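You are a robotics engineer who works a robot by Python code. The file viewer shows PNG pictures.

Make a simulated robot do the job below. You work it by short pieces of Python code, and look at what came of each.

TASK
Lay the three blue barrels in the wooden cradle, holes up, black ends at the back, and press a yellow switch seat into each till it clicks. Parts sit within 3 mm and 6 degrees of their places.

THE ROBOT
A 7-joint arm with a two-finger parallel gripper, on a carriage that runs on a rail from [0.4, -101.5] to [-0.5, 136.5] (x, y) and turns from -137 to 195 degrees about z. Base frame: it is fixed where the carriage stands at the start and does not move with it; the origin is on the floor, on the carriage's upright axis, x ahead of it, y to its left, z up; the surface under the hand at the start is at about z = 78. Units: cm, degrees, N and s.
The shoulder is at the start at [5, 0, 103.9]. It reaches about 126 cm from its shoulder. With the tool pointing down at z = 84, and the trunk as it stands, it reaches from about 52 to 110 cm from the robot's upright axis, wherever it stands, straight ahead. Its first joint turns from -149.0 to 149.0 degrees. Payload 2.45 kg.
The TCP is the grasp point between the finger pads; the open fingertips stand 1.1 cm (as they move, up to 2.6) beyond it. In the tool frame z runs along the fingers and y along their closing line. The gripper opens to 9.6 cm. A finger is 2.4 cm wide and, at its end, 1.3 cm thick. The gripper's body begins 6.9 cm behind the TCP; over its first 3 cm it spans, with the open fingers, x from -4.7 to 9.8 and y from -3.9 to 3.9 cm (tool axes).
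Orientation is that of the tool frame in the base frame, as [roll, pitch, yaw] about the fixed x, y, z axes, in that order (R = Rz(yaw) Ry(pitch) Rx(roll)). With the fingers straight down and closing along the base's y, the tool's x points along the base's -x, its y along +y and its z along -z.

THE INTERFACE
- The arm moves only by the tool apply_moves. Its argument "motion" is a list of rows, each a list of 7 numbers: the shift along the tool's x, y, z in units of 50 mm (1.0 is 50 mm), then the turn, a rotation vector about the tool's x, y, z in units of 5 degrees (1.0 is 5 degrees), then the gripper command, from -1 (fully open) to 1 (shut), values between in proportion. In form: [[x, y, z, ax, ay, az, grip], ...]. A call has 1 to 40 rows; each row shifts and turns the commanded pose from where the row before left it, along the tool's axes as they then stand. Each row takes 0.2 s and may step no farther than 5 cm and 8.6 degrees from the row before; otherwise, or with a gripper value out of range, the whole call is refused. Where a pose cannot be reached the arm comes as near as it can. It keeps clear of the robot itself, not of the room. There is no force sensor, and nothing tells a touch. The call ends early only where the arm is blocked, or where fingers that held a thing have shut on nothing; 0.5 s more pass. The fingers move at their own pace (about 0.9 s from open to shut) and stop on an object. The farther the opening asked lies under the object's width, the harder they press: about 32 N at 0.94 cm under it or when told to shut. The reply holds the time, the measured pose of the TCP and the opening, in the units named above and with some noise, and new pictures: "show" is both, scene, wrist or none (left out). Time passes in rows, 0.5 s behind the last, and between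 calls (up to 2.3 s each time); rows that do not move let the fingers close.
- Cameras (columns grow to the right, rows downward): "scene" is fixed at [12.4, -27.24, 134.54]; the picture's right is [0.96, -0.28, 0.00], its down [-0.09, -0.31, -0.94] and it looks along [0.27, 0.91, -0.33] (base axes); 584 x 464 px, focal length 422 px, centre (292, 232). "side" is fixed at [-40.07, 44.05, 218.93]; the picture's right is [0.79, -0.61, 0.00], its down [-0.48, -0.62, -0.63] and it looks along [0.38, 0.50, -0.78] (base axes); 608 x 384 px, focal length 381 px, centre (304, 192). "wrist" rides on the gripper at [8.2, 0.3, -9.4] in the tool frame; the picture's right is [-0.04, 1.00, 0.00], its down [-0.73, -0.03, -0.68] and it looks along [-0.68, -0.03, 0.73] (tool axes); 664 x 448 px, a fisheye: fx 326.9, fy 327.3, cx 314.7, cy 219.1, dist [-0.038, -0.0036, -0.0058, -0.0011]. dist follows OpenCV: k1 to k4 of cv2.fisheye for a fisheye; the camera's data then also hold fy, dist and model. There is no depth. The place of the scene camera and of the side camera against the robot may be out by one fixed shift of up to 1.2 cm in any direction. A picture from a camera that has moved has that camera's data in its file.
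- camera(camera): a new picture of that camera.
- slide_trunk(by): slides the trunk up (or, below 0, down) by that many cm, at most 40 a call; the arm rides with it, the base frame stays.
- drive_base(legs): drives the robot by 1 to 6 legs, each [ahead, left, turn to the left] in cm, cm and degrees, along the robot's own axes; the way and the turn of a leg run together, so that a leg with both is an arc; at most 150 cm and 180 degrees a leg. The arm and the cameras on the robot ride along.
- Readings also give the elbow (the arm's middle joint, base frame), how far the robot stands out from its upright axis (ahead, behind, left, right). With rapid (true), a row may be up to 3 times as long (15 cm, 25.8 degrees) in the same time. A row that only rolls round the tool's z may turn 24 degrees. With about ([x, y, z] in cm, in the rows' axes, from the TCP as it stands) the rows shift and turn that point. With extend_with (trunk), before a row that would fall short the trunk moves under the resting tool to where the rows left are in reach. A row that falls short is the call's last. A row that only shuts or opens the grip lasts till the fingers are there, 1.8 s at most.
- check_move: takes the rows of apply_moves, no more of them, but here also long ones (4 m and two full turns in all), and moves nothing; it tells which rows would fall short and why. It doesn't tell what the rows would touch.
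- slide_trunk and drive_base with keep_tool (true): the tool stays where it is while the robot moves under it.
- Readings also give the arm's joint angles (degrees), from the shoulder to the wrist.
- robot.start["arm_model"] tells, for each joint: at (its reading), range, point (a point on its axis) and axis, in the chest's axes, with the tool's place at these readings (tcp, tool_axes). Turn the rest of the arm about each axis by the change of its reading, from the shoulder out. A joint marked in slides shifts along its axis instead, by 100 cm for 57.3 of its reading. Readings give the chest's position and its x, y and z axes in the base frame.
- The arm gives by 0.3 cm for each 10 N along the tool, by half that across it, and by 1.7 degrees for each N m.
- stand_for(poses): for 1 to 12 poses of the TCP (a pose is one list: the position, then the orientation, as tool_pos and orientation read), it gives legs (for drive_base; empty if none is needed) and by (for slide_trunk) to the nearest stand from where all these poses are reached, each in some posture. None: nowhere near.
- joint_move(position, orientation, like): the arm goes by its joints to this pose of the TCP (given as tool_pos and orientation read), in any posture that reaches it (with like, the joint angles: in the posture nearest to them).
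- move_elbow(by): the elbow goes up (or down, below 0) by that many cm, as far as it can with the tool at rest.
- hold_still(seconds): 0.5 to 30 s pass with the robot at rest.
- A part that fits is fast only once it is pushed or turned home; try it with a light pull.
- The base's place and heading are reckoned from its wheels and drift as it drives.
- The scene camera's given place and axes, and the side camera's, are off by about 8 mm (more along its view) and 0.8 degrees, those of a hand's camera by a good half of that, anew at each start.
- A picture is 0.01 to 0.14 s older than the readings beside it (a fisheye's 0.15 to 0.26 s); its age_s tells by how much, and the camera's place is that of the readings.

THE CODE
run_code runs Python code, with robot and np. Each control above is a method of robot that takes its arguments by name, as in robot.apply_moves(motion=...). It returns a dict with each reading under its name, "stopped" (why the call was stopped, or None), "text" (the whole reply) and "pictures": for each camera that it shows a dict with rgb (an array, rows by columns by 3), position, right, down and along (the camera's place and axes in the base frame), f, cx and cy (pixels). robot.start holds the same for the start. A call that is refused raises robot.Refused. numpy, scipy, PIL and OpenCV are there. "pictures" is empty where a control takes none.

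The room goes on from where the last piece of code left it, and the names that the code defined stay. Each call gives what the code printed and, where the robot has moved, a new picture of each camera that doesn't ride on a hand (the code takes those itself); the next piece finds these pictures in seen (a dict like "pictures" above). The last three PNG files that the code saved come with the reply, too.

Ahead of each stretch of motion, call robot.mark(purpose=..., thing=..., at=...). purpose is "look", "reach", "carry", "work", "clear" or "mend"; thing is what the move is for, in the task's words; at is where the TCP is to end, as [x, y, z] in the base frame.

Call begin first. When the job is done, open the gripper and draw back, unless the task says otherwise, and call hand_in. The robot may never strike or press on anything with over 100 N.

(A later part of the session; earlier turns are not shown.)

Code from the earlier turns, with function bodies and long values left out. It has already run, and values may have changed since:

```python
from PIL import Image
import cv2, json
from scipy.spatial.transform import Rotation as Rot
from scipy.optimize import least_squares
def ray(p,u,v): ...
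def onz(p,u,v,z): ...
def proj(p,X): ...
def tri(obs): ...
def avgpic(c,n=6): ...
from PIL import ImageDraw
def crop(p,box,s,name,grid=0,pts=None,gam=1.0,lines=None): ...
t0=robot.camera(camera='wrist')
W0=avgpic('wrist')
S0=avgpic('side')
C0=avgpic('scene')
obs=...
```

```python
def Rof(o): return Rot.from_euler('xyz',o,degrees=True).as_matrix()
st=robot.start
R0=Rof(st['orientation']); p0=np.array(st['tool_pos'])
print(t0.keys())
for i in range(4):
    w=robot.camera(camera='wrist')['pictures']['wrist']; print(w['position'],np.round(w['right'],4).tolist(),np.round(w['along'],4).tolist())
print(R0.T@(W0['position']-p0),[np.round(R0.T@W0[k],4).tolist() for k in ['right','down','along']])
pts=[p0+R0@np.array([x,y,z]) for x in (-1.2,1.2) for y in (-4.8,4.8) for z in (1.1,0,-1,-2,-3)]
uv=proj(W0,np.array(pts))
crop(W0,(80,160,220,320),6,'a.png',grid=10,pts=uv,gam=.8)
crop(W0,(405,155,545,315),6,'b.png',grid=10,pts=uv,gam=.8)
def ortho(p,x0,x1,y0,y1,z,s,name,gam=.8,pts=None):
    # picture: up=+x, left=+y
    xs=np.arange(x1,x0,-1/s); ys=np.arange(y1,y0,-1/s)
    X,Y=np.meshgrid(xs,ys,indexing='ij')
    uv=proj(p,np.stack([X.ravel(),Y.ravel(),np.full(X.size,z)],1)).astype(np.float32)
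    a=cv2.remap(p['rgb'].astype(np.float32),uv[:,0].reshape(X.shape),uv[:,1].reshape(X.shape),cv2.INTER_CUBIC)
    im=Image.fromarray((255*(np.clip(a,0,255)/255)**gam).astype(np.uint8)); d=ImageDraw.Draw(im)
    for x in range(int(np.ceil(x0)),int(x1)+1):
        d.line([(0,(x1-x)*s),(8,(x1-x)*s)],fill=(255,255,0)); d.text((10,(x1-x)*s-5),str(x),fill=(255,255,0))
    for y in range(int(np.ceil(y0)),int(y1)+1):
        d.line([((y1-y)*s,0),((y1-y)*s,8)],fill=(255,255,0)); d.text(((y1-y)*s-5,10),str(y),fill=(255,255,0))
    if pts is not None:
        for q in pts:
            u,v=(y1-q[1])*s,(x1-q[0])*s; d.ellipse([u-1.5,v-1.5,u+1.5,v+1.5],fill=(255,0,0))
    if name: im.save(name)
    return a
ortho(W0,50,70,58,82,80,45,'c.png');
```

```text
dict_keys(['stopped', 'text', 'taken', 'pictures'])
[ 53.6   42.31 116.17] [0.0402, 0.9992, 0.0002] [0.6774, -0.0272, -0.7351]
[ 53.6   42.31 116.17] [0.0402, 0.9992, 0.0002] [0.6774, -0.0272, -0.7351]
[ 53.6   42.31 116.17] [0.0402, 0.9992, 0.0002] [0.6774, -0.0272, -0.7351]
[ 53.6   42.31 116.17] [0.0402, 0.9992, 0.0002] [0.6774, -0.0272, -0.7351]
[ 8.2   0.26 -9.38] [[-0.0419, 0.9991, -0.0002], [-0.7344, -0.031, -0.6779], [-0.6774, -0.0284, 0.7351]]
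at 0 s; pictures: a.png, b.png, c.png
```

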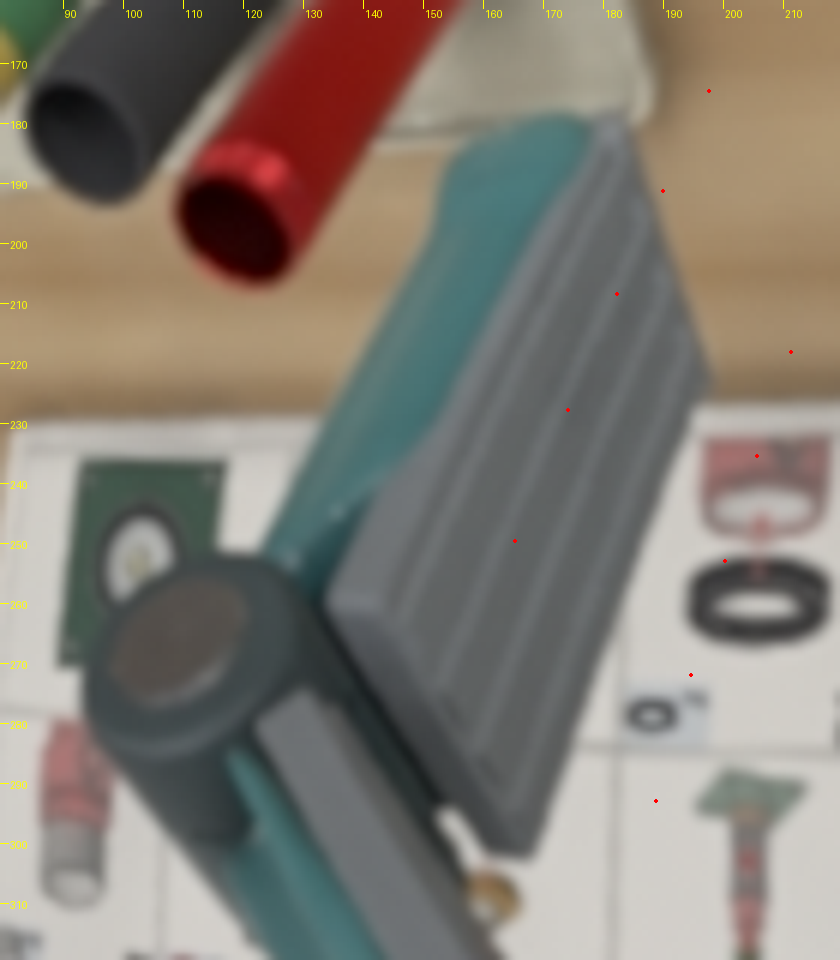

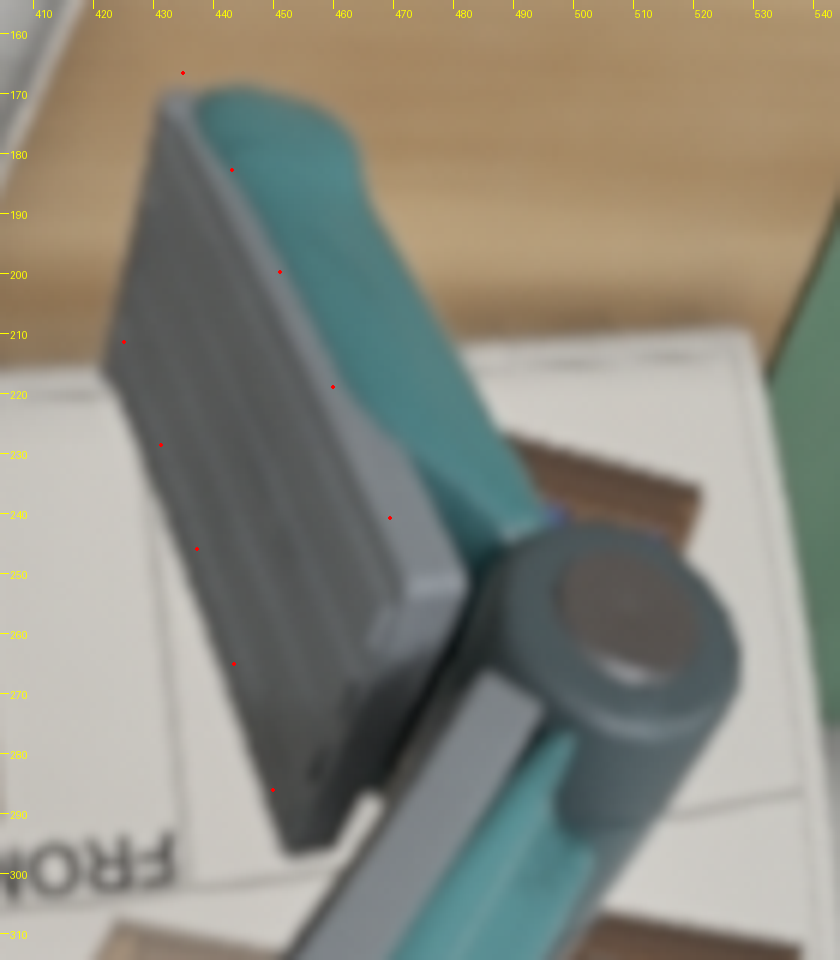

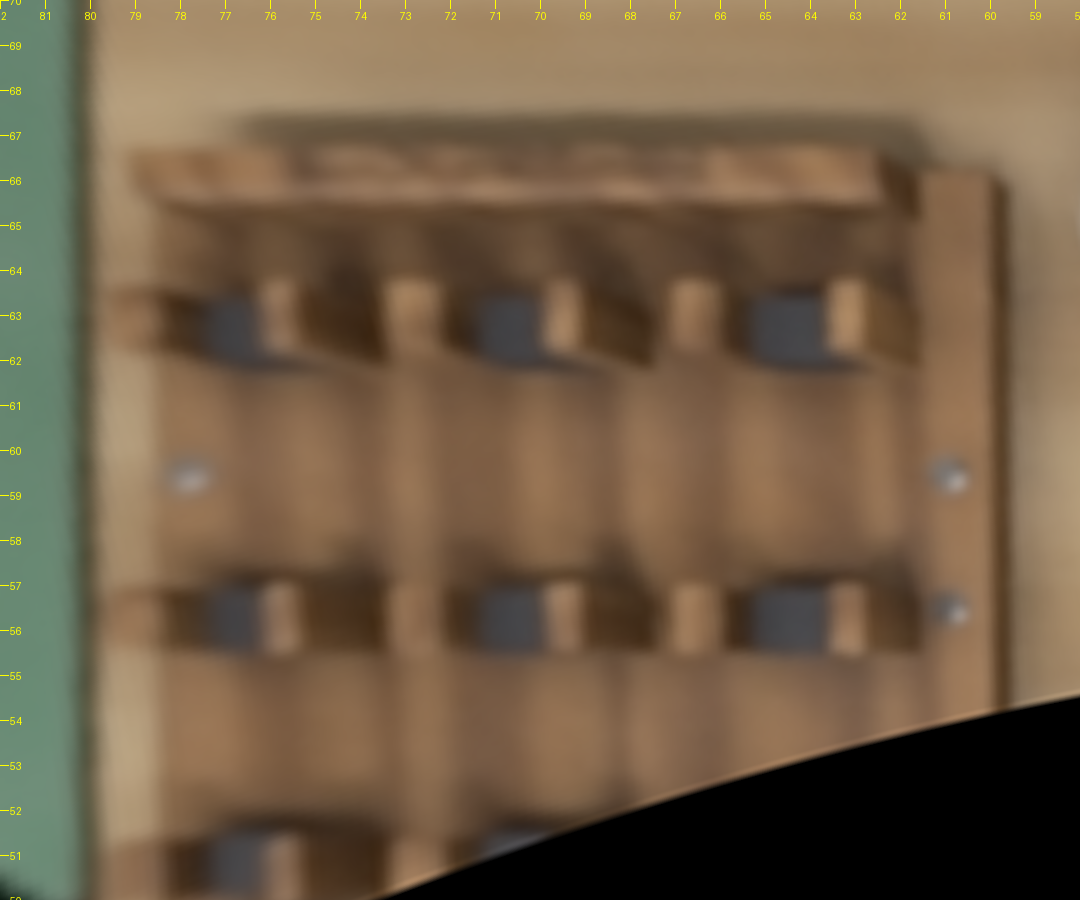

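```python
tc_nom=R0.T@(W0['position']-p0); Rc_nom=np.stack([R0.T@W0[k] for k in ['right','down','along']],1)
Rc_nom=Rot.from_matrix(Rc_nom).as_matrix()
INTR={k:W0[k] for k in ['f','fy','cx','cy','dist','model']}
def toolcam(h):
    R=Rot.from_rotvec(np.radians(h[3:6])).as_matrix()@Rc_nom
    return dict(INTR,position=tc_nom+h[:3],right=R[:,0],down=R[:,1],along=R[:,2])
fobs=np.array([(183.5,178),(198.5,224),(142,260.5),(168,302.5),(431.5,169.5),(421,216),(472,252),(452,297),(109.5,266),(509.5,257)])
def fres(h,g):
    w,zt,zr,hx,hy,hz,gap=g
    X=np.array([[w,-gap,zt],[-w,-gap,zt],[w,-gap,zr],[-w,-gap,zr],[w,gap,zt],[-w,gap,zt],[w,gap,zr],[-w,gap,zr],[hx,-hy,hz],[hx,hy,hz]])
    return np.r_[(proj(toolcam(h),X)-fobs).ravel()/0.8,(w-1.2)/.05,(zt-1.1)/.05,(hx-1.3)/.3,(gap-4.8)/.03]
s=least_squares(lambda x:np.r_[fres(x[:6],x[6:]),x[:3]/.3,x[3:6]/.35],np.r_[np.zeros(6),1.2,1.1,-3.3,1.3,6,-3.6,4.8])
print(s.x,s.fun,np.sqrt(np.diag(np.linalg.inv(s.jac.T@s.jac))))
H=s.x[:6].copy(); G0=s.x[6:].copy()
RD=np.diag([-1.,1,-1])
def Rpsi(psi,lean=0,pitch=0):
    # psi: turn about base z; lean: about the (turned) x axis, + = hand's top toward -y
    return Rot.from_euler('z',psi,degrees=True).as_matrix()@Rot.from_euler('y',pitch,degrees=True).as_matrix()@Rot.from_euler('x',lean,degrees=True).as_matrix()@RD
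class St: pass
cur=St(); cur.p=np.array([61.76,42.07,106.75]); cur.R=RD.copy(); cur.gap=9.6; cur.last=st
def g_of(gap): return float(np.clip(1-gap/4.8,-1,1))
def rows_from(poses):
    p,R=cur.p.copy(),cur.R.copy(); rows=[]
    for q,Q,gap in poses:
        rows.append([*(R.T@(q-p)/5),*(np.degrees(Rot.from_matrix(R.T@Q).as_rotvec())/5),g_of(gap)]); p,R=q,Q
    return [[float(v) for v in r] for r in rows]
def plan(wps,smooth=1.0):
    # wps: (p,R,gap,cm per row); corners and ends are rounded by a filter
    from scipy.ndimage import uniform_filter1d
    K=20; p,R,gap=cur.p.copy(),cur.R.copy(),cur.gap; Ps=[];Qs=[];Gs=[]
    for q,Q,g,v in wps:
        q=np.array(q,float); w=Rot.from_matrix(R.T@Q).as_rotvec()
        n=max(1,int(np.ceil(K*max(np.linalg.norm(q-p)/v,np.degrees(np.linalg.norm(w))/8.2))))
        for t in np.arange(1,n+1)/n:
            Ps.append(p+(q-p)*t); Qs.append(Rot.from_matrix(R@Rot.from_rotvec(w*t).as_matrix()).as_quat()); Gs.append(gap+(g-gap)*t)
        p,R,gap=q,Q,g
    A=np.c_[np.array(Ps),np.array(Qs),Gs]; A=np.r_[[np.r_[cur.p,Rot.from_matrix(cur.R).as_quat(),cur.gap]],A]
    for i in range(1,len(A)):
        if A[i,3:7]@A[i-1,3:7]<0: A[i,3:7]*=-1
    m=int(K*smooth); A=np.r_[np.repeat(A[:1],m,0),A,np.repeat(A[-1:],m,0)]
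    if m: A=uniform_filter1d(A,2*m+1,axis=0,mode='nearest')
    n=int(np.ceil((len(A)-1)/K)); idx=np.round(np.linspace(0,len(A)-1,n+1)[1:]).astype(int)
    return [(A[i,:3],Rot.from_quat(A[i,3:7]).as_matrix(),A[i,7]) for i in idx]
V=[]
def mkview(r,pic,tag):
    v=St(); v.tag=tag; v.rgb=pic['rgb']; v.gap=r['finger_gap']; v.pc=cur.p.copy(); v.Rc=cur.R.copy()
    v.p=np.array(r['tool_pos']); v.Rr=Rof(r['orientation'])
    v.R=Rot.from_matrix(np.stack([pic[k] for k in ['right','down','along']],1)@Rc_nom.T).as_matrix()
    v.p2=pic['position']-v.R@tc_nom; v.d=np.zeros(6); V.append(v); return v
mkview(st,W0,'start')
def run(poses,tag=None,n=4):
    r=robot.apply_moves(motion=rows_from(poses))
    cur.p,cur.R,cur.gap=poses[-1][0].copy(),poses[-1][1].copy(),float(poses[-1][2]); cur.last=r
    e=np.degrees(Rot.from_matrix(Rof(r['orientation'])@cur.R.T).as_rotvec())
    print('rows',len(poses),'stopped',r['stopped'],'t',r['time'],'pos',r['tool_pos'],'err',np.array(r['tool_pos'])-cur.p,'rot err',e,'gap',r['finger_gap'],'q',r['joint angles'],'chest',r['chest position'])
    if r['stopped']: print(r['text'])
    if tag:
        v=mkview(r,avgpic('wrist',n),tag); print('view',len(V)-1,tag); return v
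def cam(v,h=None,d=None):
    c=toolcam(H if h is None else h); d=v.d if d is None else d
    R=Rot.from_rotvec(np.radians(d[3:])).as_matrix()@v.R
    return dict(INTR,rgb=v.rgb,position=v.p+d[:3]+R@c['position'],right=R@c['right'],down=R@c['down'],along=R@c['along'])
def tcam(v): return dict(toolcam(H),rgb=v.rgb)
for k,o in obs.items(): print(k,tri([(p,*uv) for p,uv in zip([cam(V[0]),S0,C0],o)]),onz(cam(V[0]),*o[0],79))
ps=plan([((66.5,45,98),Rpsi(90),9.6,3),((70.2,47.4,90),Rpsi(167),3.8,3),((70.2,47.4,81),Rpsi(167),3.8,3)])
print(len(ps),robot.check_move(motion=rows_from(ps))['text'])
```

```text
[-0.52  0.32  0.51 -0.15  0.96 -0.17  1.16  1.09 -3.16  1.17  6.06 -3.47
  4.82] [-1.49  0.36 -1.73 -2.32  1.39 -0.56  1.98  1.53  1.43 -0.33  2.38 -0.96
 -1.05 -0.16 -2.05  1.53 -0.32  0.47 -0.3  -0.45 -0.89 -0.29 -0.45  0.76
 -1.73  1.07  1.71 -0.42  2.74 -0.49] [0.06 0.06 0.09 0.18 0.27 0.21 0.02 0.05 0.06 0.21 0.2  0.18 0.03]
Ao (array([63.61, 43.47, 78.91]), [0.8, 0.49, 0.57]) [62.78 43.59 79.  ]
Ak (array([80.07, 39.86, 78.38]), [1.03, 0.63, 0.49]) [78.43 40.03 79.  ]
Bk (array([64.96, 48.7 , 79.19]), [0.98, 0.69, 0.64]) [64.01 48.82 79.  ]
Bo (array([81.45, 44.88, 78.48]), [0.95, 0.49, 0.52]) [79.93 44.94 79.  ]
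Co (array([66.25, 53.79, 78.87]), [0.89, 0.58, 0.58]) [65.3  53.89 79.  ]
Ck (array([82.66, 50.05, 78.12]), [0.93, 0.49, 0.47]) [80.91 50.01 79.  ]
crBR (array([67.13, 60.82, 78.44]), [0.79, 0.51, 0.52]) [66.14 60.63 79.  ]
26 every row is in reach
at 0 s; pictures: scene, side
```

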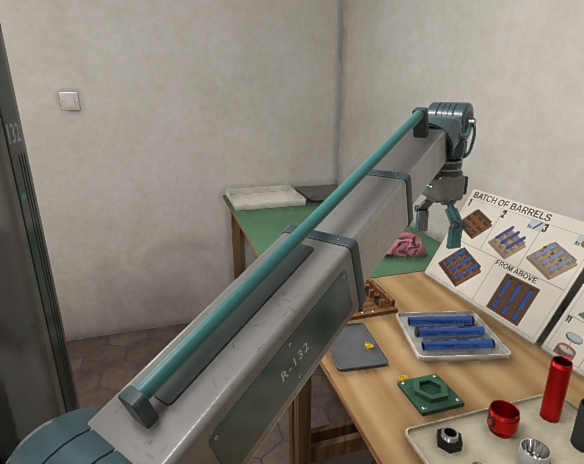

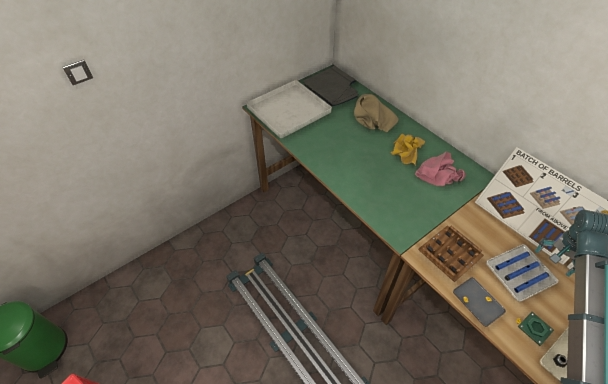

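```python
robot.mark(purpose='reach',thing='middle blue barrel',at=[70.2,47.4,81.0])
v=run(plan([((66.3,45,98.5),Rpsi(90),7.0,3)]),'B way')
crop(v.rgb,(0,0,664,448),2,'a.png',grid=20,gam=.8)
v=run(plan([((70.2,47.4,90),Rpsi(167),3.8,3)]),'B above')
crop(v.rgb,(0,0,664,448),2,'b.png',grid=20,gam=.8)
for v in V: print(v.p,v.p2,v.pc,np.degrees(Rot.from_matrix(v.R@v.Rc.T).as_rotvec()))
```

```text
rows 13 stopped None t 3.0 pos [66.32, 44.87, 98.57] err [ 0.02 -0.13  0.07] rot err [ 0.1  0.2 -0.1] gap 6.95 q [-36.2, 102.1, 9.1, 9.1, 0.2, -102.1, -53.7] chest [-0.03, -0.02, 103.86]
view 1 B way
rows 12 stopped None t 5.8 pos [70.14, 47.4, 90.09] err [-0.06  0.    0.09] rot err [-0.29  0.07 -0.1 ] gap 3.82 q [-36.0, 95.5, 10.0, 10.0, -0.1, -95.8, -130.9] chest [-0.03, -0.01, 103.86]
view 2 B above
[ 61.8   42.06 106.79] [ 61.8   42.06 106.79] [ 61.76  42.07 106.75] [ 0.  -0.   0.1]
[66.32 44.87 98.57] [66.44 44.94 98.51] [66.3 45.  98.5] [0.2  0.19 0.04]
[70.14 47.4  90.09] [70.35 47.25 90.  ] [70.2 47.4 90. ] [-0.28  0.2  -0.03]
at 6 s; pictures: scene, side, a.png, b.png
```

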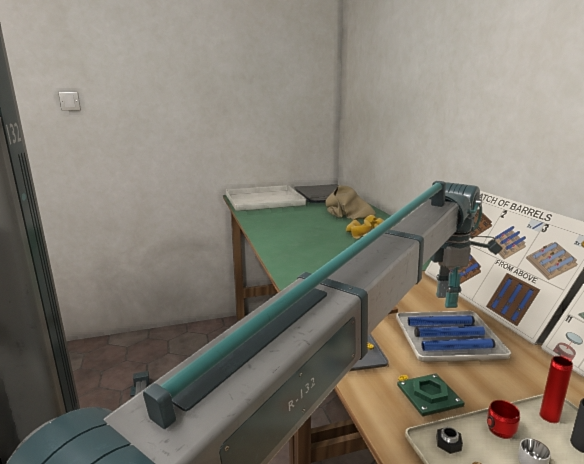

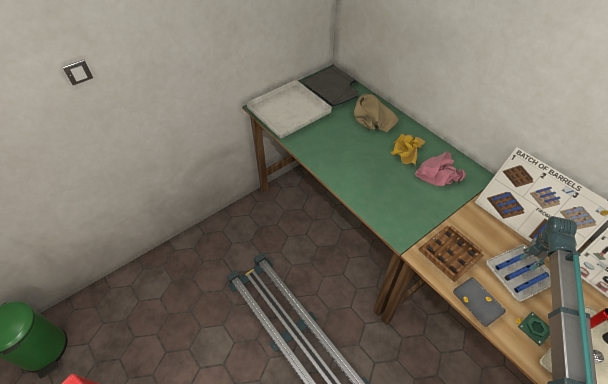

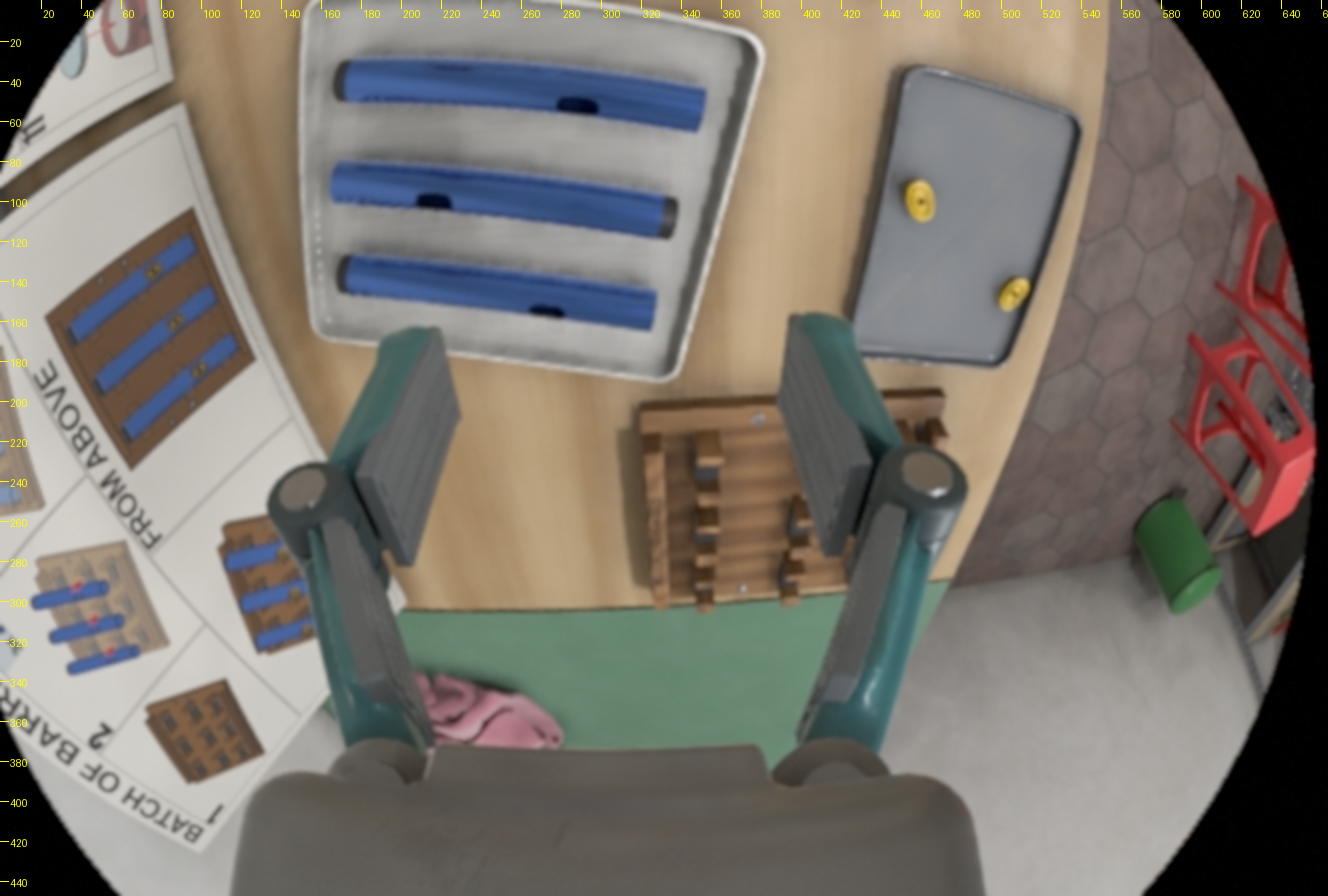

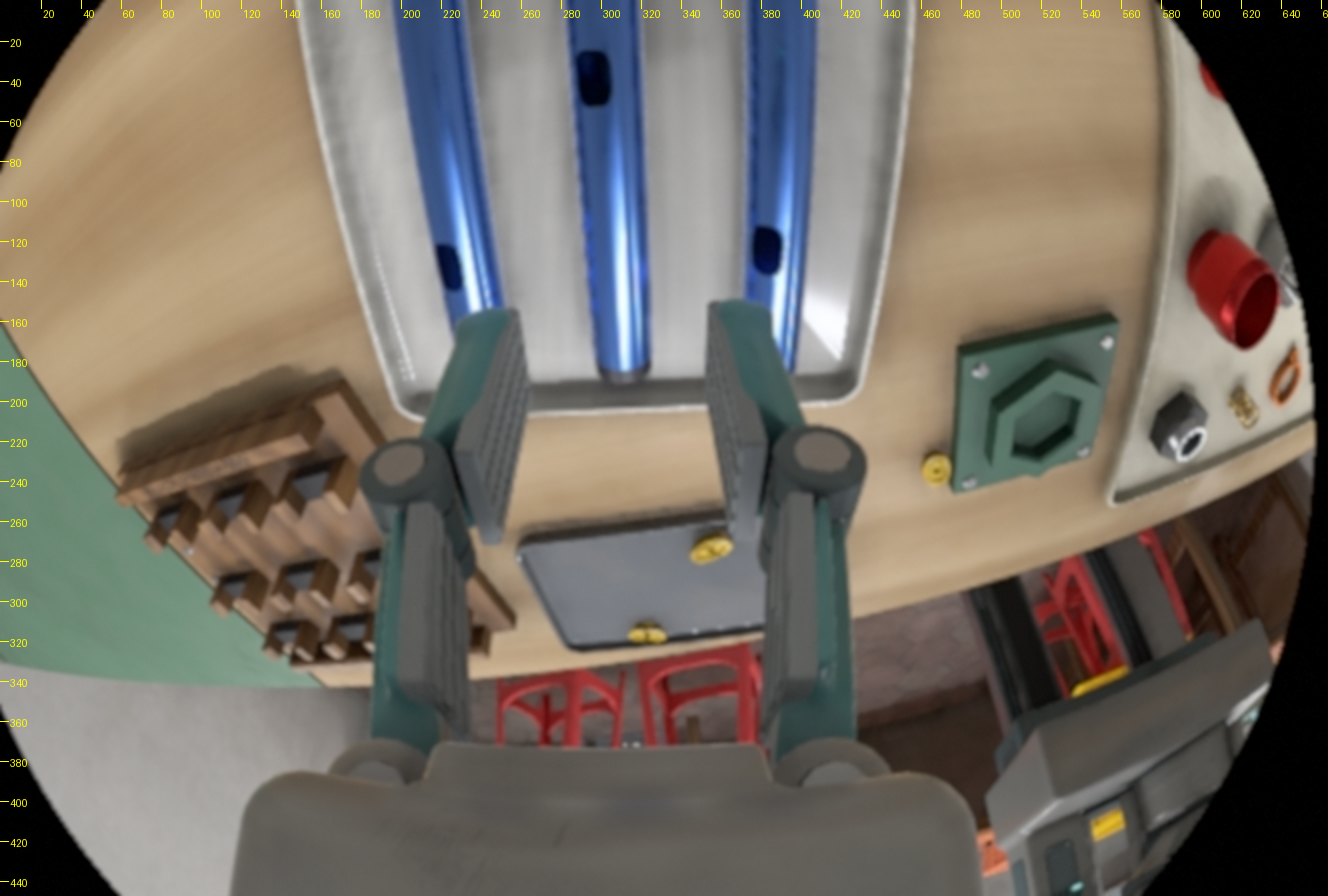

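```python
for i in range(4):
    r=robot.camera(camera='wrist'); w=r['pictures']['wrist']
    R=Rot.from_matrix(np.stack([w[k] for k in ['right','down','along']],1)@Rc_nom.T).as_matrix()
    print(r['taken'],w['position']-R@tc_nom,w['age_s'],np.degrees(Rot.from_matrix(R@cur.R.T).as_rotvec()))
w=avgpic('wrist')
g=lambda a:a.mean(2).astype(np.float32)
for box in [(470,150,570,250),(60,190,180,320),(260,10,420,140)]:
    sl=np.s_[box[1]:box[3],box[0]:box[2]]
    print(cv2.findTransformECC(g(V[2].rgb)[sl],g(w['rgb'])[sl],np.eye(2,3,dtype=np.float32),cv2.MOTION_TRANSLATION)[1][:,2])
print(cur.last['text'])
crop(V[2].rgb,(430,140,660,270),6,'a.png',grid=10,gam=.8)
crop(V[2].rgb,(45,175,265,345),6,'b.png',grid=10,gam=.7)
crop(V[1].rgb,(310,185,480,315),7,'c.png',grid=10,gam=.7)
```

```text
[70.35 47.25 90.  ] 0.243 [-0.28  0.2  -0.03]
 [70.35 47.25 90.  ] 0.243 [-0.28  0.2  -0.03]
 [70.35 47.25 90.  ] 0.243 [-0.28  0.2  -0.03]
 [70.35 47.25 90.  ] 0.243 [-0.28  0.2  -0.03]
[-0. -0.]
[0. 0.]
[-0.   -0.01]
time: 5.8
tool_pos: [70.14, 47.4, 90.09]
orientation: [179.7, 0.0, -13.1]
finger_gap: 3.82
joint angles: [-36.0, 95.5, 10.0, 10.0, -0.1, -95.8, -130.9]
elbow: [62.25, 41.44, 110.58]
joints allow a turn about the tool's z of: [300.0, -40.0]
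trunk travel left (down, up): [-54.4, 16.6]
robot x, y, heading: [-0.05, -0.1, 0.1]
stands out: [80.9, 21.9, 157.6, 122.5]
chest position: [-0.03, -0.01, 103.86]
chest axes: [[1.0, 0.0, 0.0], [0.0, 1.0, 0.0], [0.0, 0.0, 1.0]]
at 6 s; pictures: a.png, b.png, c.png
```

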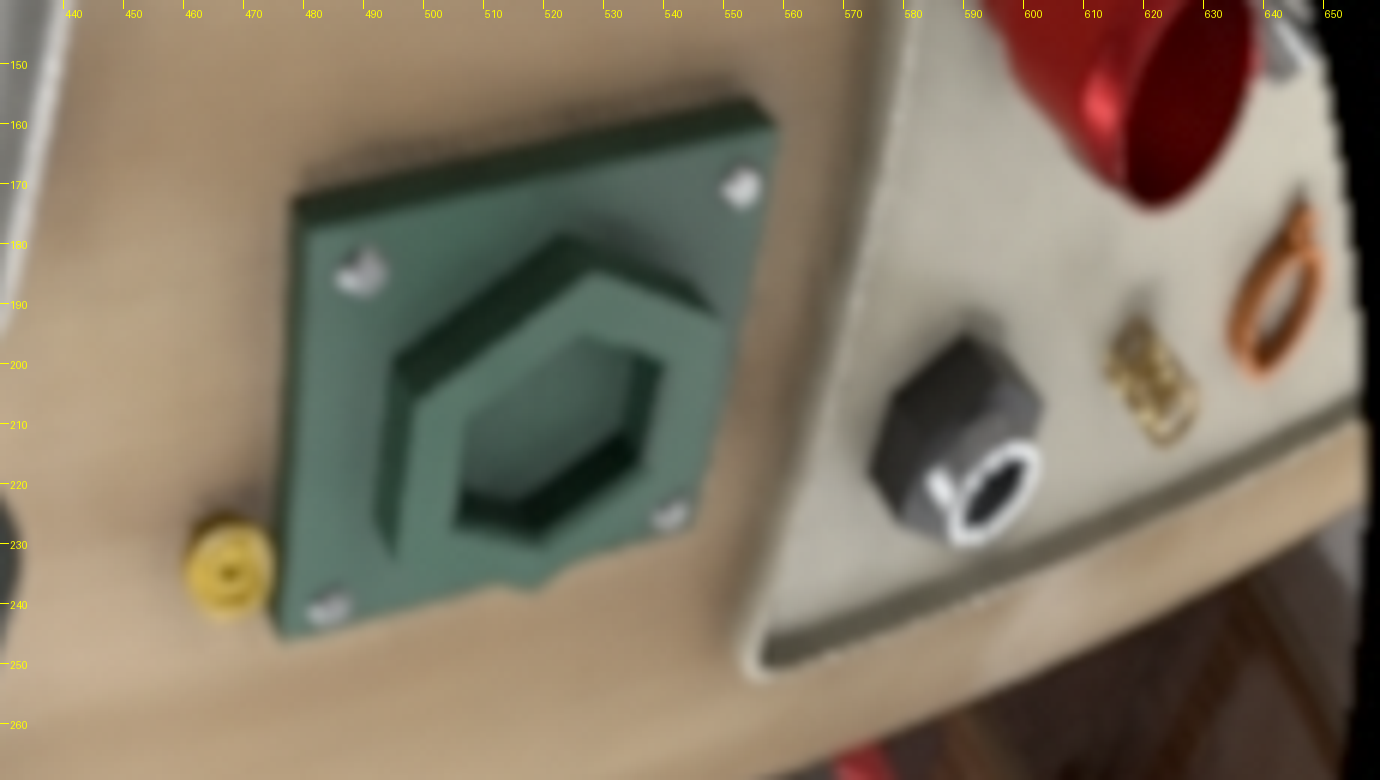

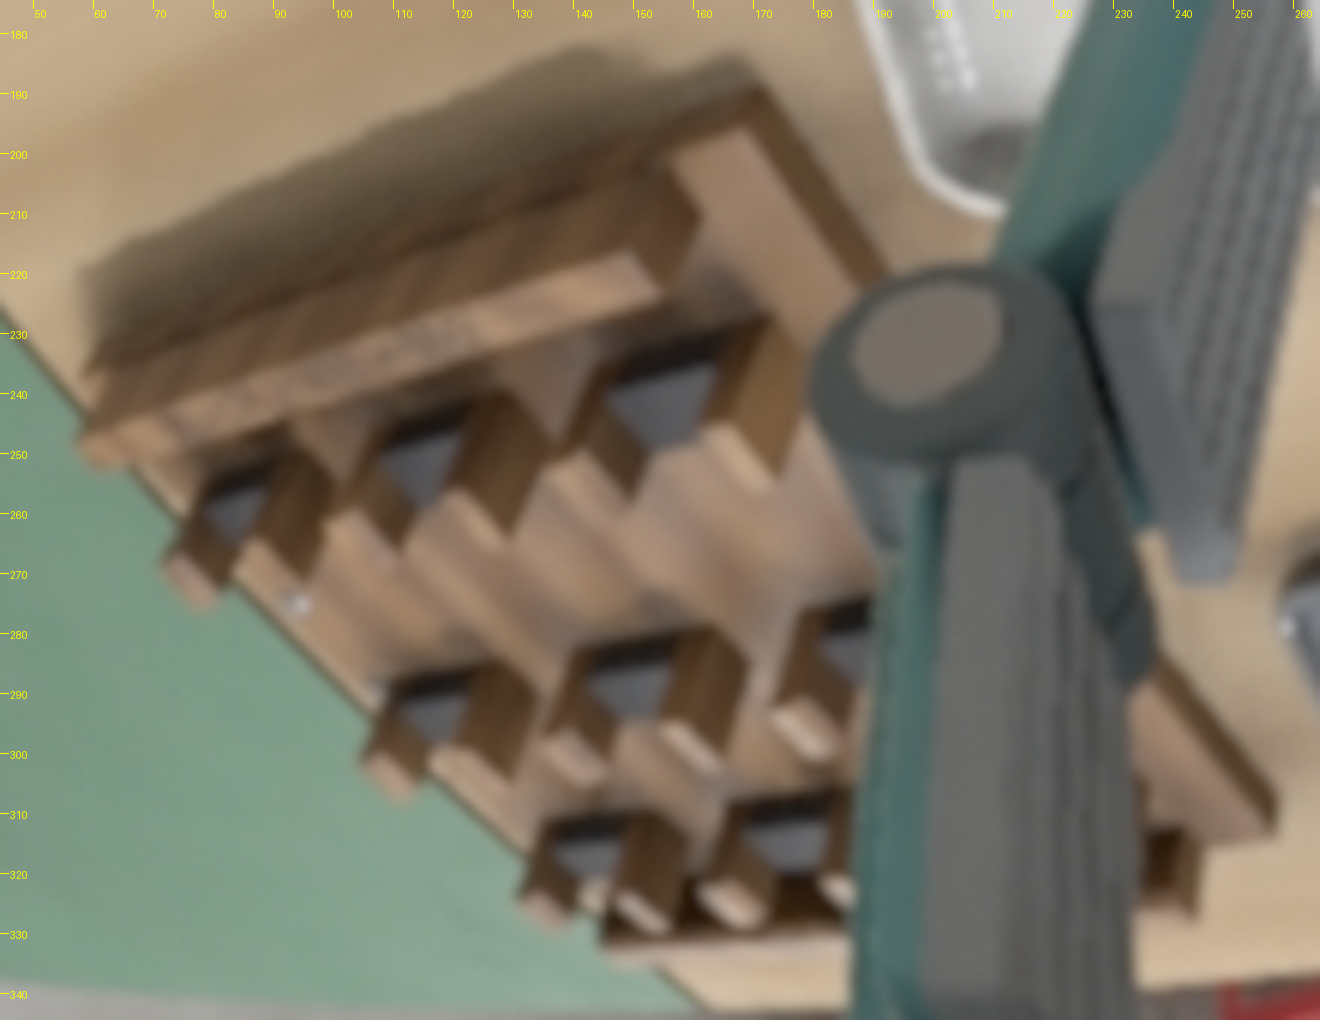

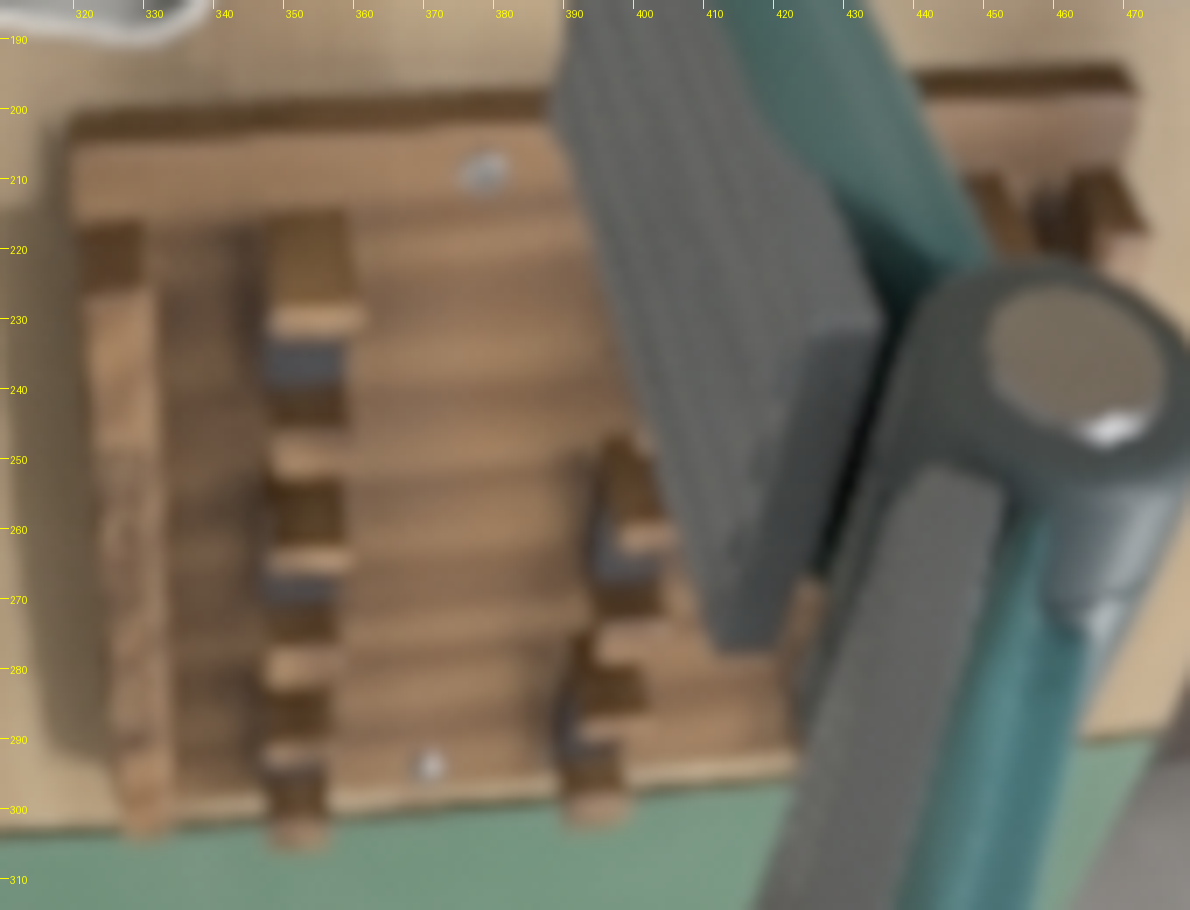

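```python
crop(V[0].rgb,(95,0,265,70),8,'a.png',grid=10,gam=.7)
crop(V[1].rgb,(430,75,540,165),10,'b.png',grid=10,gam=.9)
crop(V[2].rgb,(295,255,385,330),10,'c.png',grid=10,gam=.9)
```

```text
at 6 s; pictures: a.png, b.png, c.png
```

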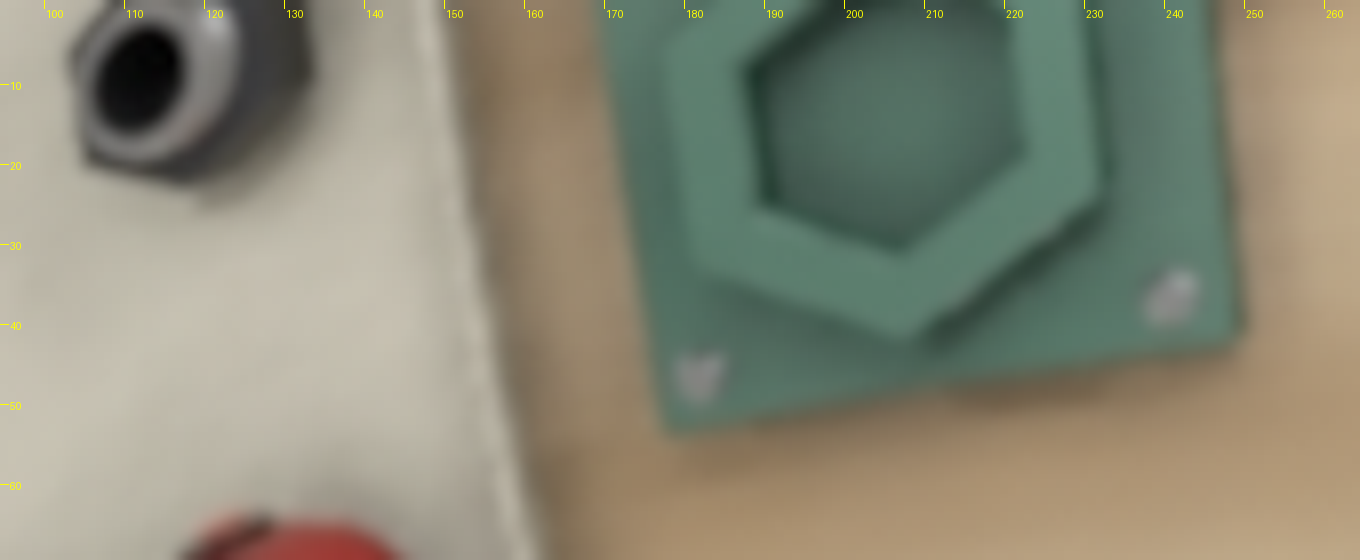

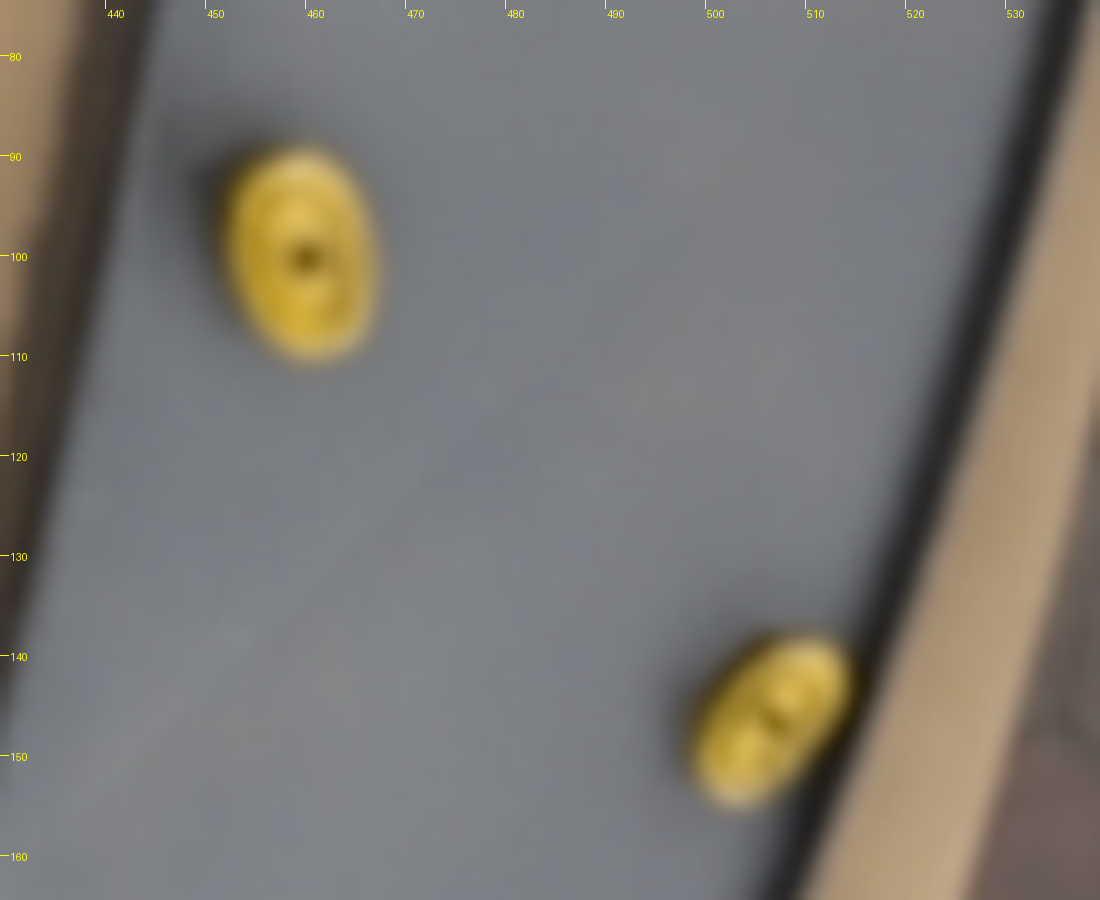

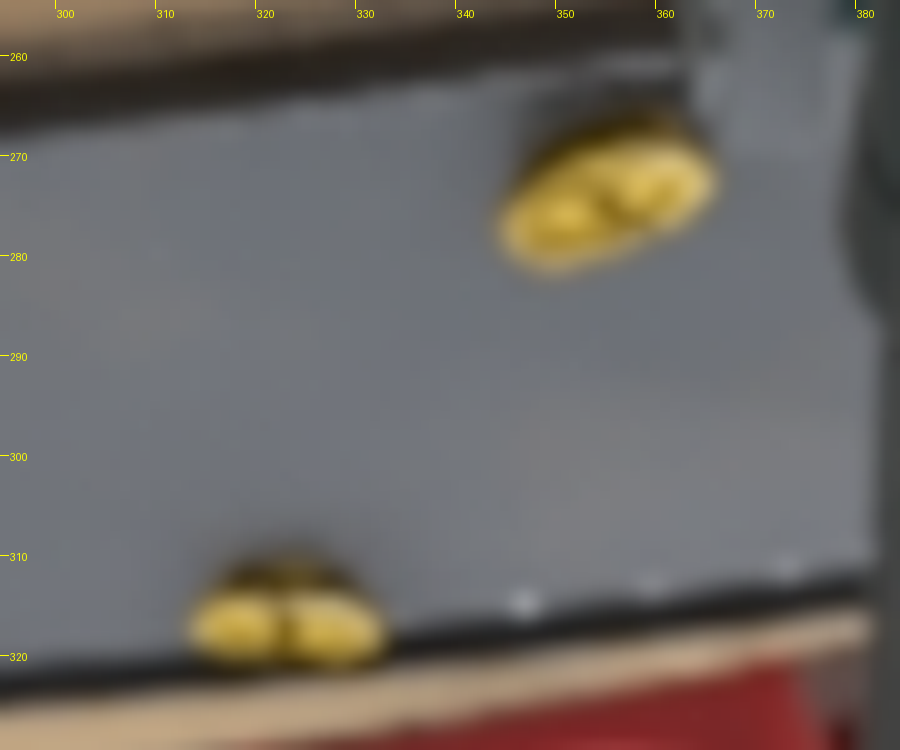

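```python
from scipy.ndimage import map_coordinates, gaussian_filter, gaussian_filter1d
LM={'scFB':{0:(570.7,65.8),1:(371,294),2:(94,275)},'scNB':{0:(475.3,41),1:(378.5,209)},
'plBRt':{0:(462.8,90.5),1:(319.8,205),2:(168.5,195.3)},'plBRb':{1:(319.5,201),2:(171,189)},
'plFRt':{1:(472.5,198),2:(257.5,314)},'plFRb':{1:(470,193.5),2:(257.5,307.5)},
'wbi':{0:(474.5,84),1:(330,216),2:(161.3,210)},'wbo':{0:(473.7,91.5),1:(320.7,216.5),2:(155.7,199.7)},'wto':{0:(479,96),1:(321.3,227),2:(149.5,216)},
'pbb':{1:(347.5,215),2:(173,227)},'pbf':{0:(478.5,60),1:(358.7,214.5),2:(179,236)},
'gs1':{0:(182,46.5),2:(553,170.7)},'gs2':{0:(240.7,36.6),2:(489.5,184.7)},'gc1':{0:(177.5,54),2:(559,160.5)},'gc2':{0:(249,42.7),2:(480.5,177.7)},
'hx1':{0:(207.5,42.3),2:(528,183.8)},'hx2':{0:(231.5,24),2:(498.5,206)},'hx3':{0:(189,25),2:(540.5,200)},'hx4':{0:(187,7.5),2:(537.3,217.5)},'nut':{0:(111.8,9.3),2:(595,221.3)},
'seat1':{1:(460.1,100.3),2:(355.4,275.2)},'seat2':{1:(506.9,146.5),2:(323.2,317.4)}}
def bframe(b):
    # b: open end centre xyz, yaw, pitch, roll(+ = hole toward barrel's left)
    return np.array(b[:3]),Rot.from_euler('ZYX',[b[3],b[4],-b[5]],degrees=True).as_matrix()
BG=np.array([1.03,16.0,5.0,0.8,0.52,3.0]) # R, blue length, hole s, a, b, n
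def sil(c,b,g,s,side):
    o,M=bframe(b); e=M.T@(c['position']-o); D=np.hypot(e[1],e[2]); a=np.arctan2(e[1],e[2])+side*np.arccos(g[0]/D)
    return o+np.stack([s,np.full_like(s,g[0]*np.sin(a)),np.full_like(s,g[0]*np.cos(a))],1)@M.T
def holec(b,g,t,k=1):
    o,M=bframe(b); r=(np.abs(np.cos(t))**g[5]+np.abs(np.sin(t))**g[5])**(-1/g[5])*k
    y=g[4]*r*np.sin(t)
    return o+np.stack([g[2]+g[3]*r*np.cos(t),y,np.sqrt(g[0]**2-y**2)],1)@M.T
def ring(c,b,g,s,t):
    o,M=bframe(b); e=M.T@(c['position']-o); a=np.arctan2(e[1],e[2])+t
    return o+np.stack([np.full_like(a,s),g[0]*np.sin(a),g[0]*np.cos(a)],1)@M.T
def curve(c,b,g,kind,t):
    if kind=='L': return sil(c,b,g,t,1)
    if kind=='R': return sil(c,b,g,t,-1)
    if kind=='H': return holec(b,g,t)
    if kind=='O': return ring(c,b,g,0,t)
    if kind=='K': return ring(c,b,g,g[1],t)
def edge(img,uv,n,rng,sign,minG):
    s=np.arange(-rng-2,rng+2.01,.25); q=uv[:,None,:]+s[None,:,None]*n[:,None,:]
    if img.ndim==2:
        pr=map_coordinates(img,[q[...,1],q[...,0]],order=1,mode='nearest'); gr=gaussian_filter1d(pr,2.5,axis=1,order=1)*4
        gr=gr*sign if sign else np.abs(gr)
    else:
        gr=np.sqrt(sum((gaussian_filter1d(map_coordinates(img[...,k],[q[...,1],q[...,0]],order=1,mode='nearest'),2.5,axis=1,order=1)*4)**2 for k in range(3))/3)
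    j=np.argmax(gr[:,8:-8],1)+8; i=np.arange(len(uv)); a,b_,c_=gr[i,j-1],gr[i,j],gr[i,j+1]
    off=s[j]+.25*np.clip(.5*(a-c_)/np.minimum(a-2*b_+c_,-1e-6),-1,1)
    ok=(b_>minG)&(b_>=a)&(b_>=c_)&(uv[:,0]>3)&(uv[:,0]<660)&(uv[:,1]>2)&(uv[:,1]<444)
    return uv+off[:,None]*n,ok
def bobs(c,b,g,kind,t,rng):
    uv=proj(c,curve(c,b,g,kind,t)); d=proj(c,curve(c,b,g,kind,t+1e-3))-uv; d/=np.linalg.norm(d,axis=1)[:,None]; n=np.c_[-d[:,1],d[:,0]]
    o,M=bframe(b); rgb=c['rgb']
    if kind in 'LR': ins=proj(c,o+np.outer(t,M[:,0]))
    elif kind=='H': ins=proj(c,holec(b,g,t,0.01))
    else: ins=proj(c,ring(c,b,g,1 if kind=='O' else g[1]-1,t))
    n*=np.sign(((uv-ins)*n).sum(1))[:,None]
    if kind in 'LR': m,ok=edge(rgb[...,0]*1.0-rgb[...,2]*.35,uv,n,rng,1,5)
    elif kind=='H': m,ok=edge(rgb[...,2]*.5+rgb[...,1]*.5,uv,n,rng,1,6)
    else: m,ok=edge(rgb[...,2]-rgb[...,0],uv,n,rng,-1,5)
    if kind=='H':
        X=holec(b,g,t); nn=(X-o)@M; nn[:,0]=0; nn=nn@M.T/g[0]; e=(c['position']-X); e-=np.outer(e@M[:,0],M[:,0]); e/=np.linalg.norm(e,axis=1)[:,None]
        ok&=(nn*e).sum(1)>.62
    return t[ok],m[ok],n[ok]
def pose_prior(d): return np.r_[d[:3]/.07,d[3:]/.12]
names=list(LM); NV=3
for v in V: v.p=(v.p+v.p2+v.pc)/3
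X0=np.array([tri([(cam(V[i]),*uv) for i,uv in LM[k].items()])[0] for k in names])
def unpack(x):
    return x[:6],x[6:13],x[13:13+6*NV].reshape(NV,6),x[13+6*NV:13+6*NV+3*len(names)].reshape(-1,3),x[13+6*NV+3*len(names):]
def res1(x):
    h,g,D,X,_=unpack(x); cs=[cam(V[i],h,D[i]) for i in range(NV)]
    r=[fres(h,g)*.5,h[:3]/.35,h[3:]/.4]+[pose_prior(d) for d in D]
    for i in range(NV):
        idx=[j for j,k in enumerate(names) if i in LM[k]]
        r.append((proj(cs[i],X[idx])-np.array([LM[names[j]][i] for j in idx])).ravel()/.5)
    return np.concatenate(r)
s=least_squares(res1,np.r_[H,G0,np.zeros(6*NV),X0.ravel()],loss='soft_l1',f_scale=2)
H,G0,D,X,_=unpack(s.x); x1=s.x
print(H,G0,D,np.sqrt(np.mean(s.fun[48:]**2)),np.sqrt(np.diag(np.linalg.inv(s.jac.T@s.jac)))[:6],s.fun[:24],sep='\n')
for i in range(NV): V[i].d=D[i]
for k,q in zip(names,X): print(k,q)
for k,o in {'A':[(321,102),(287.5,51.5),(382.5,124)],'B':[(351,152),(216.5,100),(296.5,38)],'C':[(404,121),(273,155),(224,133)]}.items(): print(k,tri([(cam(V[i]),*o[i]) for i in range(3)]))
for k,o in obs.items(): print(k,onz(cam(V[0]),*o[0],79))
```

```text
[-0.46  0.38  0.41  0.06  0.96 -0.05]
[ 1.17  1.07 -3.21  1.13  6.16 -3.49  4.86]
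[[ 0.    0.05  0.02 -0.01  0.01  0.21]
 [ 0.02 -0.02 -0.02  0.01  0.01 -0.13]
 [-0.02 -0.03 -0.    0.03 -0.04 -0.03]]
0.5237171828413963
[0.09 0.06 0.14 0.12 0.2  0.24]
[-0.63  0.14 -0.72 -1.25  0.59 -0.39  0.93  0.61  0.65 -0.17  1.19 -0.45
 -0.82  0.1  -1.24  0.96 -0.18  0.05 -0.16 -0.05 -0.35 -0.29 -0.29  1.01]
scFB [58.96 78.32 79.2 ]
scNB [59.28 61.66 78.73]
plBRt [66.1  60.75 78.83]
plBRb [66.13 60.83 77.97]
plFRt [47.34 60.34 78.7 ]
plFRb [47.25 60.48 77.67]
wbi [64.98 62.25 78.99]
wbo [66.05 62.32 78.84]
wto [65.96 62.11 80.89]
pbb [62.94 62.18 79.05]
pbf [61.65 62.34 78.89]
gs1 [59.53 26.65 78.18]
gs2 [59.49 34.08 78.22]
gc1 [60.41 25.82 77.94]
gc2 [60.39 34.99 78.12]
hx1 [59.46 30.33 79.13]
hx2 [57.68 33.42 79.22]
hx3 [56.91 28.25 78.96]
hx4 [54.66 28.27 79.04]
nut [51.8  18.34 79.56]
seat1 [51.79 47.82 78.74]
seat2 [44.42 53.   78.52]
A (array([68.02, 42.98, 79.93]), [0.15, 0.18, 0.1])
B (array([74.81, 46.67, 80.19]), [0.24, 0.18, 0.08])
C (array([70.31, 52.98, 80.27]), [0.15, 0.1, 0.07])
Ao [62.72 43.55 79.  ]
Ak [78.42 40.   79.  ]
Bk [63.93 48.79 79.  ]
Bo [79.9  44.93 79.  ]
Co [65.22 53.87 79.  ]
Ck [80.87 50.01 79.  ]
crBR [66.04 60.61 79.  ]
at 6 s; pictures: none, as the robot has not moved
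```

```python
B={'A':np.array([62.8,43.6,79.05,-12.8,0,21]),'B':np.array([79.9,44.95,79.05,166.5,0,-14]),'C':np.array([65.25,53.85,79.05,-13.8,0,16])}
BG=np.array([1.0,15.7,5.2,0.8,0.52,3.0])
def bobs_all(rng):
    O=[]
    for i in range(3):
        c=cam(V[i])
        for k in 'ABC':
            t=np.arange(.7,15,.5)
            if i==2 and k!='B': t=t[t>4.2]
            for kind in 'LR': O.append((i,k,kind,*bobs(c,B[k],BG,kind,t[np.abs(t-BG[2])>1],rng)))
            O.append((i,k,'H',*bobs(c,B[k],BG,'H',np.arange(0.05,6.28,.2),rng)))
            if i==1 or (i==0 and k=='B'): O.append((i,k,'O',*bobs(c,B[k],BG,'O',np.linspace(-.7,.7,6),rng)))
            if i<2 or k=='B': O.append((i,k,'K',*bobs(c,B[k],BG,'K',np.linspace(-.7,.7,6),rng)))
    return O
def res2(x):
    h,g,D,X,e=unpack(x); cs=[cam(V[i],h,D[i]) for i in range(NV)]; bb=dict(zip('ABC',e[:18].reshape(3,6))); bg=e[18:24]
    r=[res1(x),[(bg[5]-3)/.5],[bb[k][4]/.1 for k in 'ABC'],[(bb['A'][2]-bb['B'][2])/.02,(bb['C'][2]-bb['B'][2])/.02]]
    Z=dict(zip(names,X))
    for grp in [('plBRt','plFRt','wbi','wbo','pbb','pbf'),('scFB','scNB'),('gs1','gs2'),('gc1','gc2'),('hx1','hx2','hx3','hx4'),('seat1','seat2'),('plBRb','plFRb')]:
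        z=np.array([Z[k][2] for k in grp]); r.append((z-z.mean())/.02)
    zt=Z['plBRb'][2]
    r.append((proj(cs[2],np.array([[*Z['gc2'][:2],zt],[*Z['gc1'][:2],zt]]))-[(478,172.7),(554.5,155.3)]).ravel()/.5)
    for i,k,kind,t,m,n in O:
        if len(t): r.append(((proj(cs[i],curve(cs[i],bb[k],bg,kind,t))-m)*n).sum(1)/1.0)
    return np.concatenate(r)
x=np.r_[x1,B['A'],B['B'],B['C'],BG]
for rng in (5,3,2):
    O=bobs_all(rng); s=least_squares(res2,x,loss='soft_l1',f_scale=1.5); x=s.x
    H,G0,D,X,e=unpack(x); B=dict(zip('ABC',e[:18].reshape(3,6))); BG=e[18:24]
    for i in range(NV): V[i].d=D[i]
print(H,G0,D,B,BG,np.sqrt(np.mean(s.fun[48:150]**2)),np.sqrt(np.mean(s.fun[190:]**2)),sep='\n')
for k,q in zip(names,X): print(k,q)
for i,box,nm in [(0,(280,45,440,200),'a.png'),(1,(155,20,365,175),'b.png'),(2,(190,0,420,200),'c.png')]:
    c=cam(V[i]); crop(V[i].rgb,box,5,nm,pts=np.concatenate([proj(c,curve(c,B[k],BG,kind,t)) for j,k,kind,t,m,n in O if j==i and len(t)]),gam=.8)
```

```text
[-0.31  0.32  0.36 -0.22  0.59 -0.16]
[ 1.19  1.07 -3.23  1.24  6.16 -3.58  4.91]
[[ 0.03 -0.   -0.01 -0.02 -0.06  1.14]
 [-0.06 -0.07 -0.02 -0.07  0.08 -0.32]
 [ 0.02  0.07  0.03  0.02 -0.   -0.04]]
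{'A': array([ 62.78,  43.65,  79.31, -11.86,   0.01,  32.45]), 'B': array([ 79.78,  45.36,  79.31, 167.14,  -0.01, -22.07]), 'C': array([ 65.13,  53.96,  79.31, -12.85,  -0.01,  25.87])}
[ 1.03 15.52  5.18  0.86  0.53  3.16]
0.5107553878348727
0.19345521877846467
scFB [58.6  78.94 78.95]
scNB [59.09 61.65 78.95]
plBRt [65.99 60.95 78.78]
plBRb [65.96 61.11 77.77]
plFRt [47.05 60.5  78.79]
plFRb [46.97 60.62 77.77]
wbi [64.81 62.56 78.79]
wbo [65.92 62.55 78.79]
wto [65.82 62.41 80.75]
pbb [62.69 62.55 78.79]
pbf [61.46 62.57 78.79]
gs1 [59.86 26.94 78.74]
gs2 [59.75 34.24 78.73]
gc1 [60.78 26.18 78.57]
gc2 [60.58 35.09 78.56]
hx1 [59.74 30.54 79.63]
hx2 [57.91 33.53 79.63]
hx3 [57.29 28.54 79.62]
hx4 [55.04 28.49 79.63]
nut [52.42 18.86 80.34]
seat1 [51.49 47.88 78.74]
seat2 [44.21 53.04 78.73]
at 6 s; pictures: a.png, b.png, c.png
```

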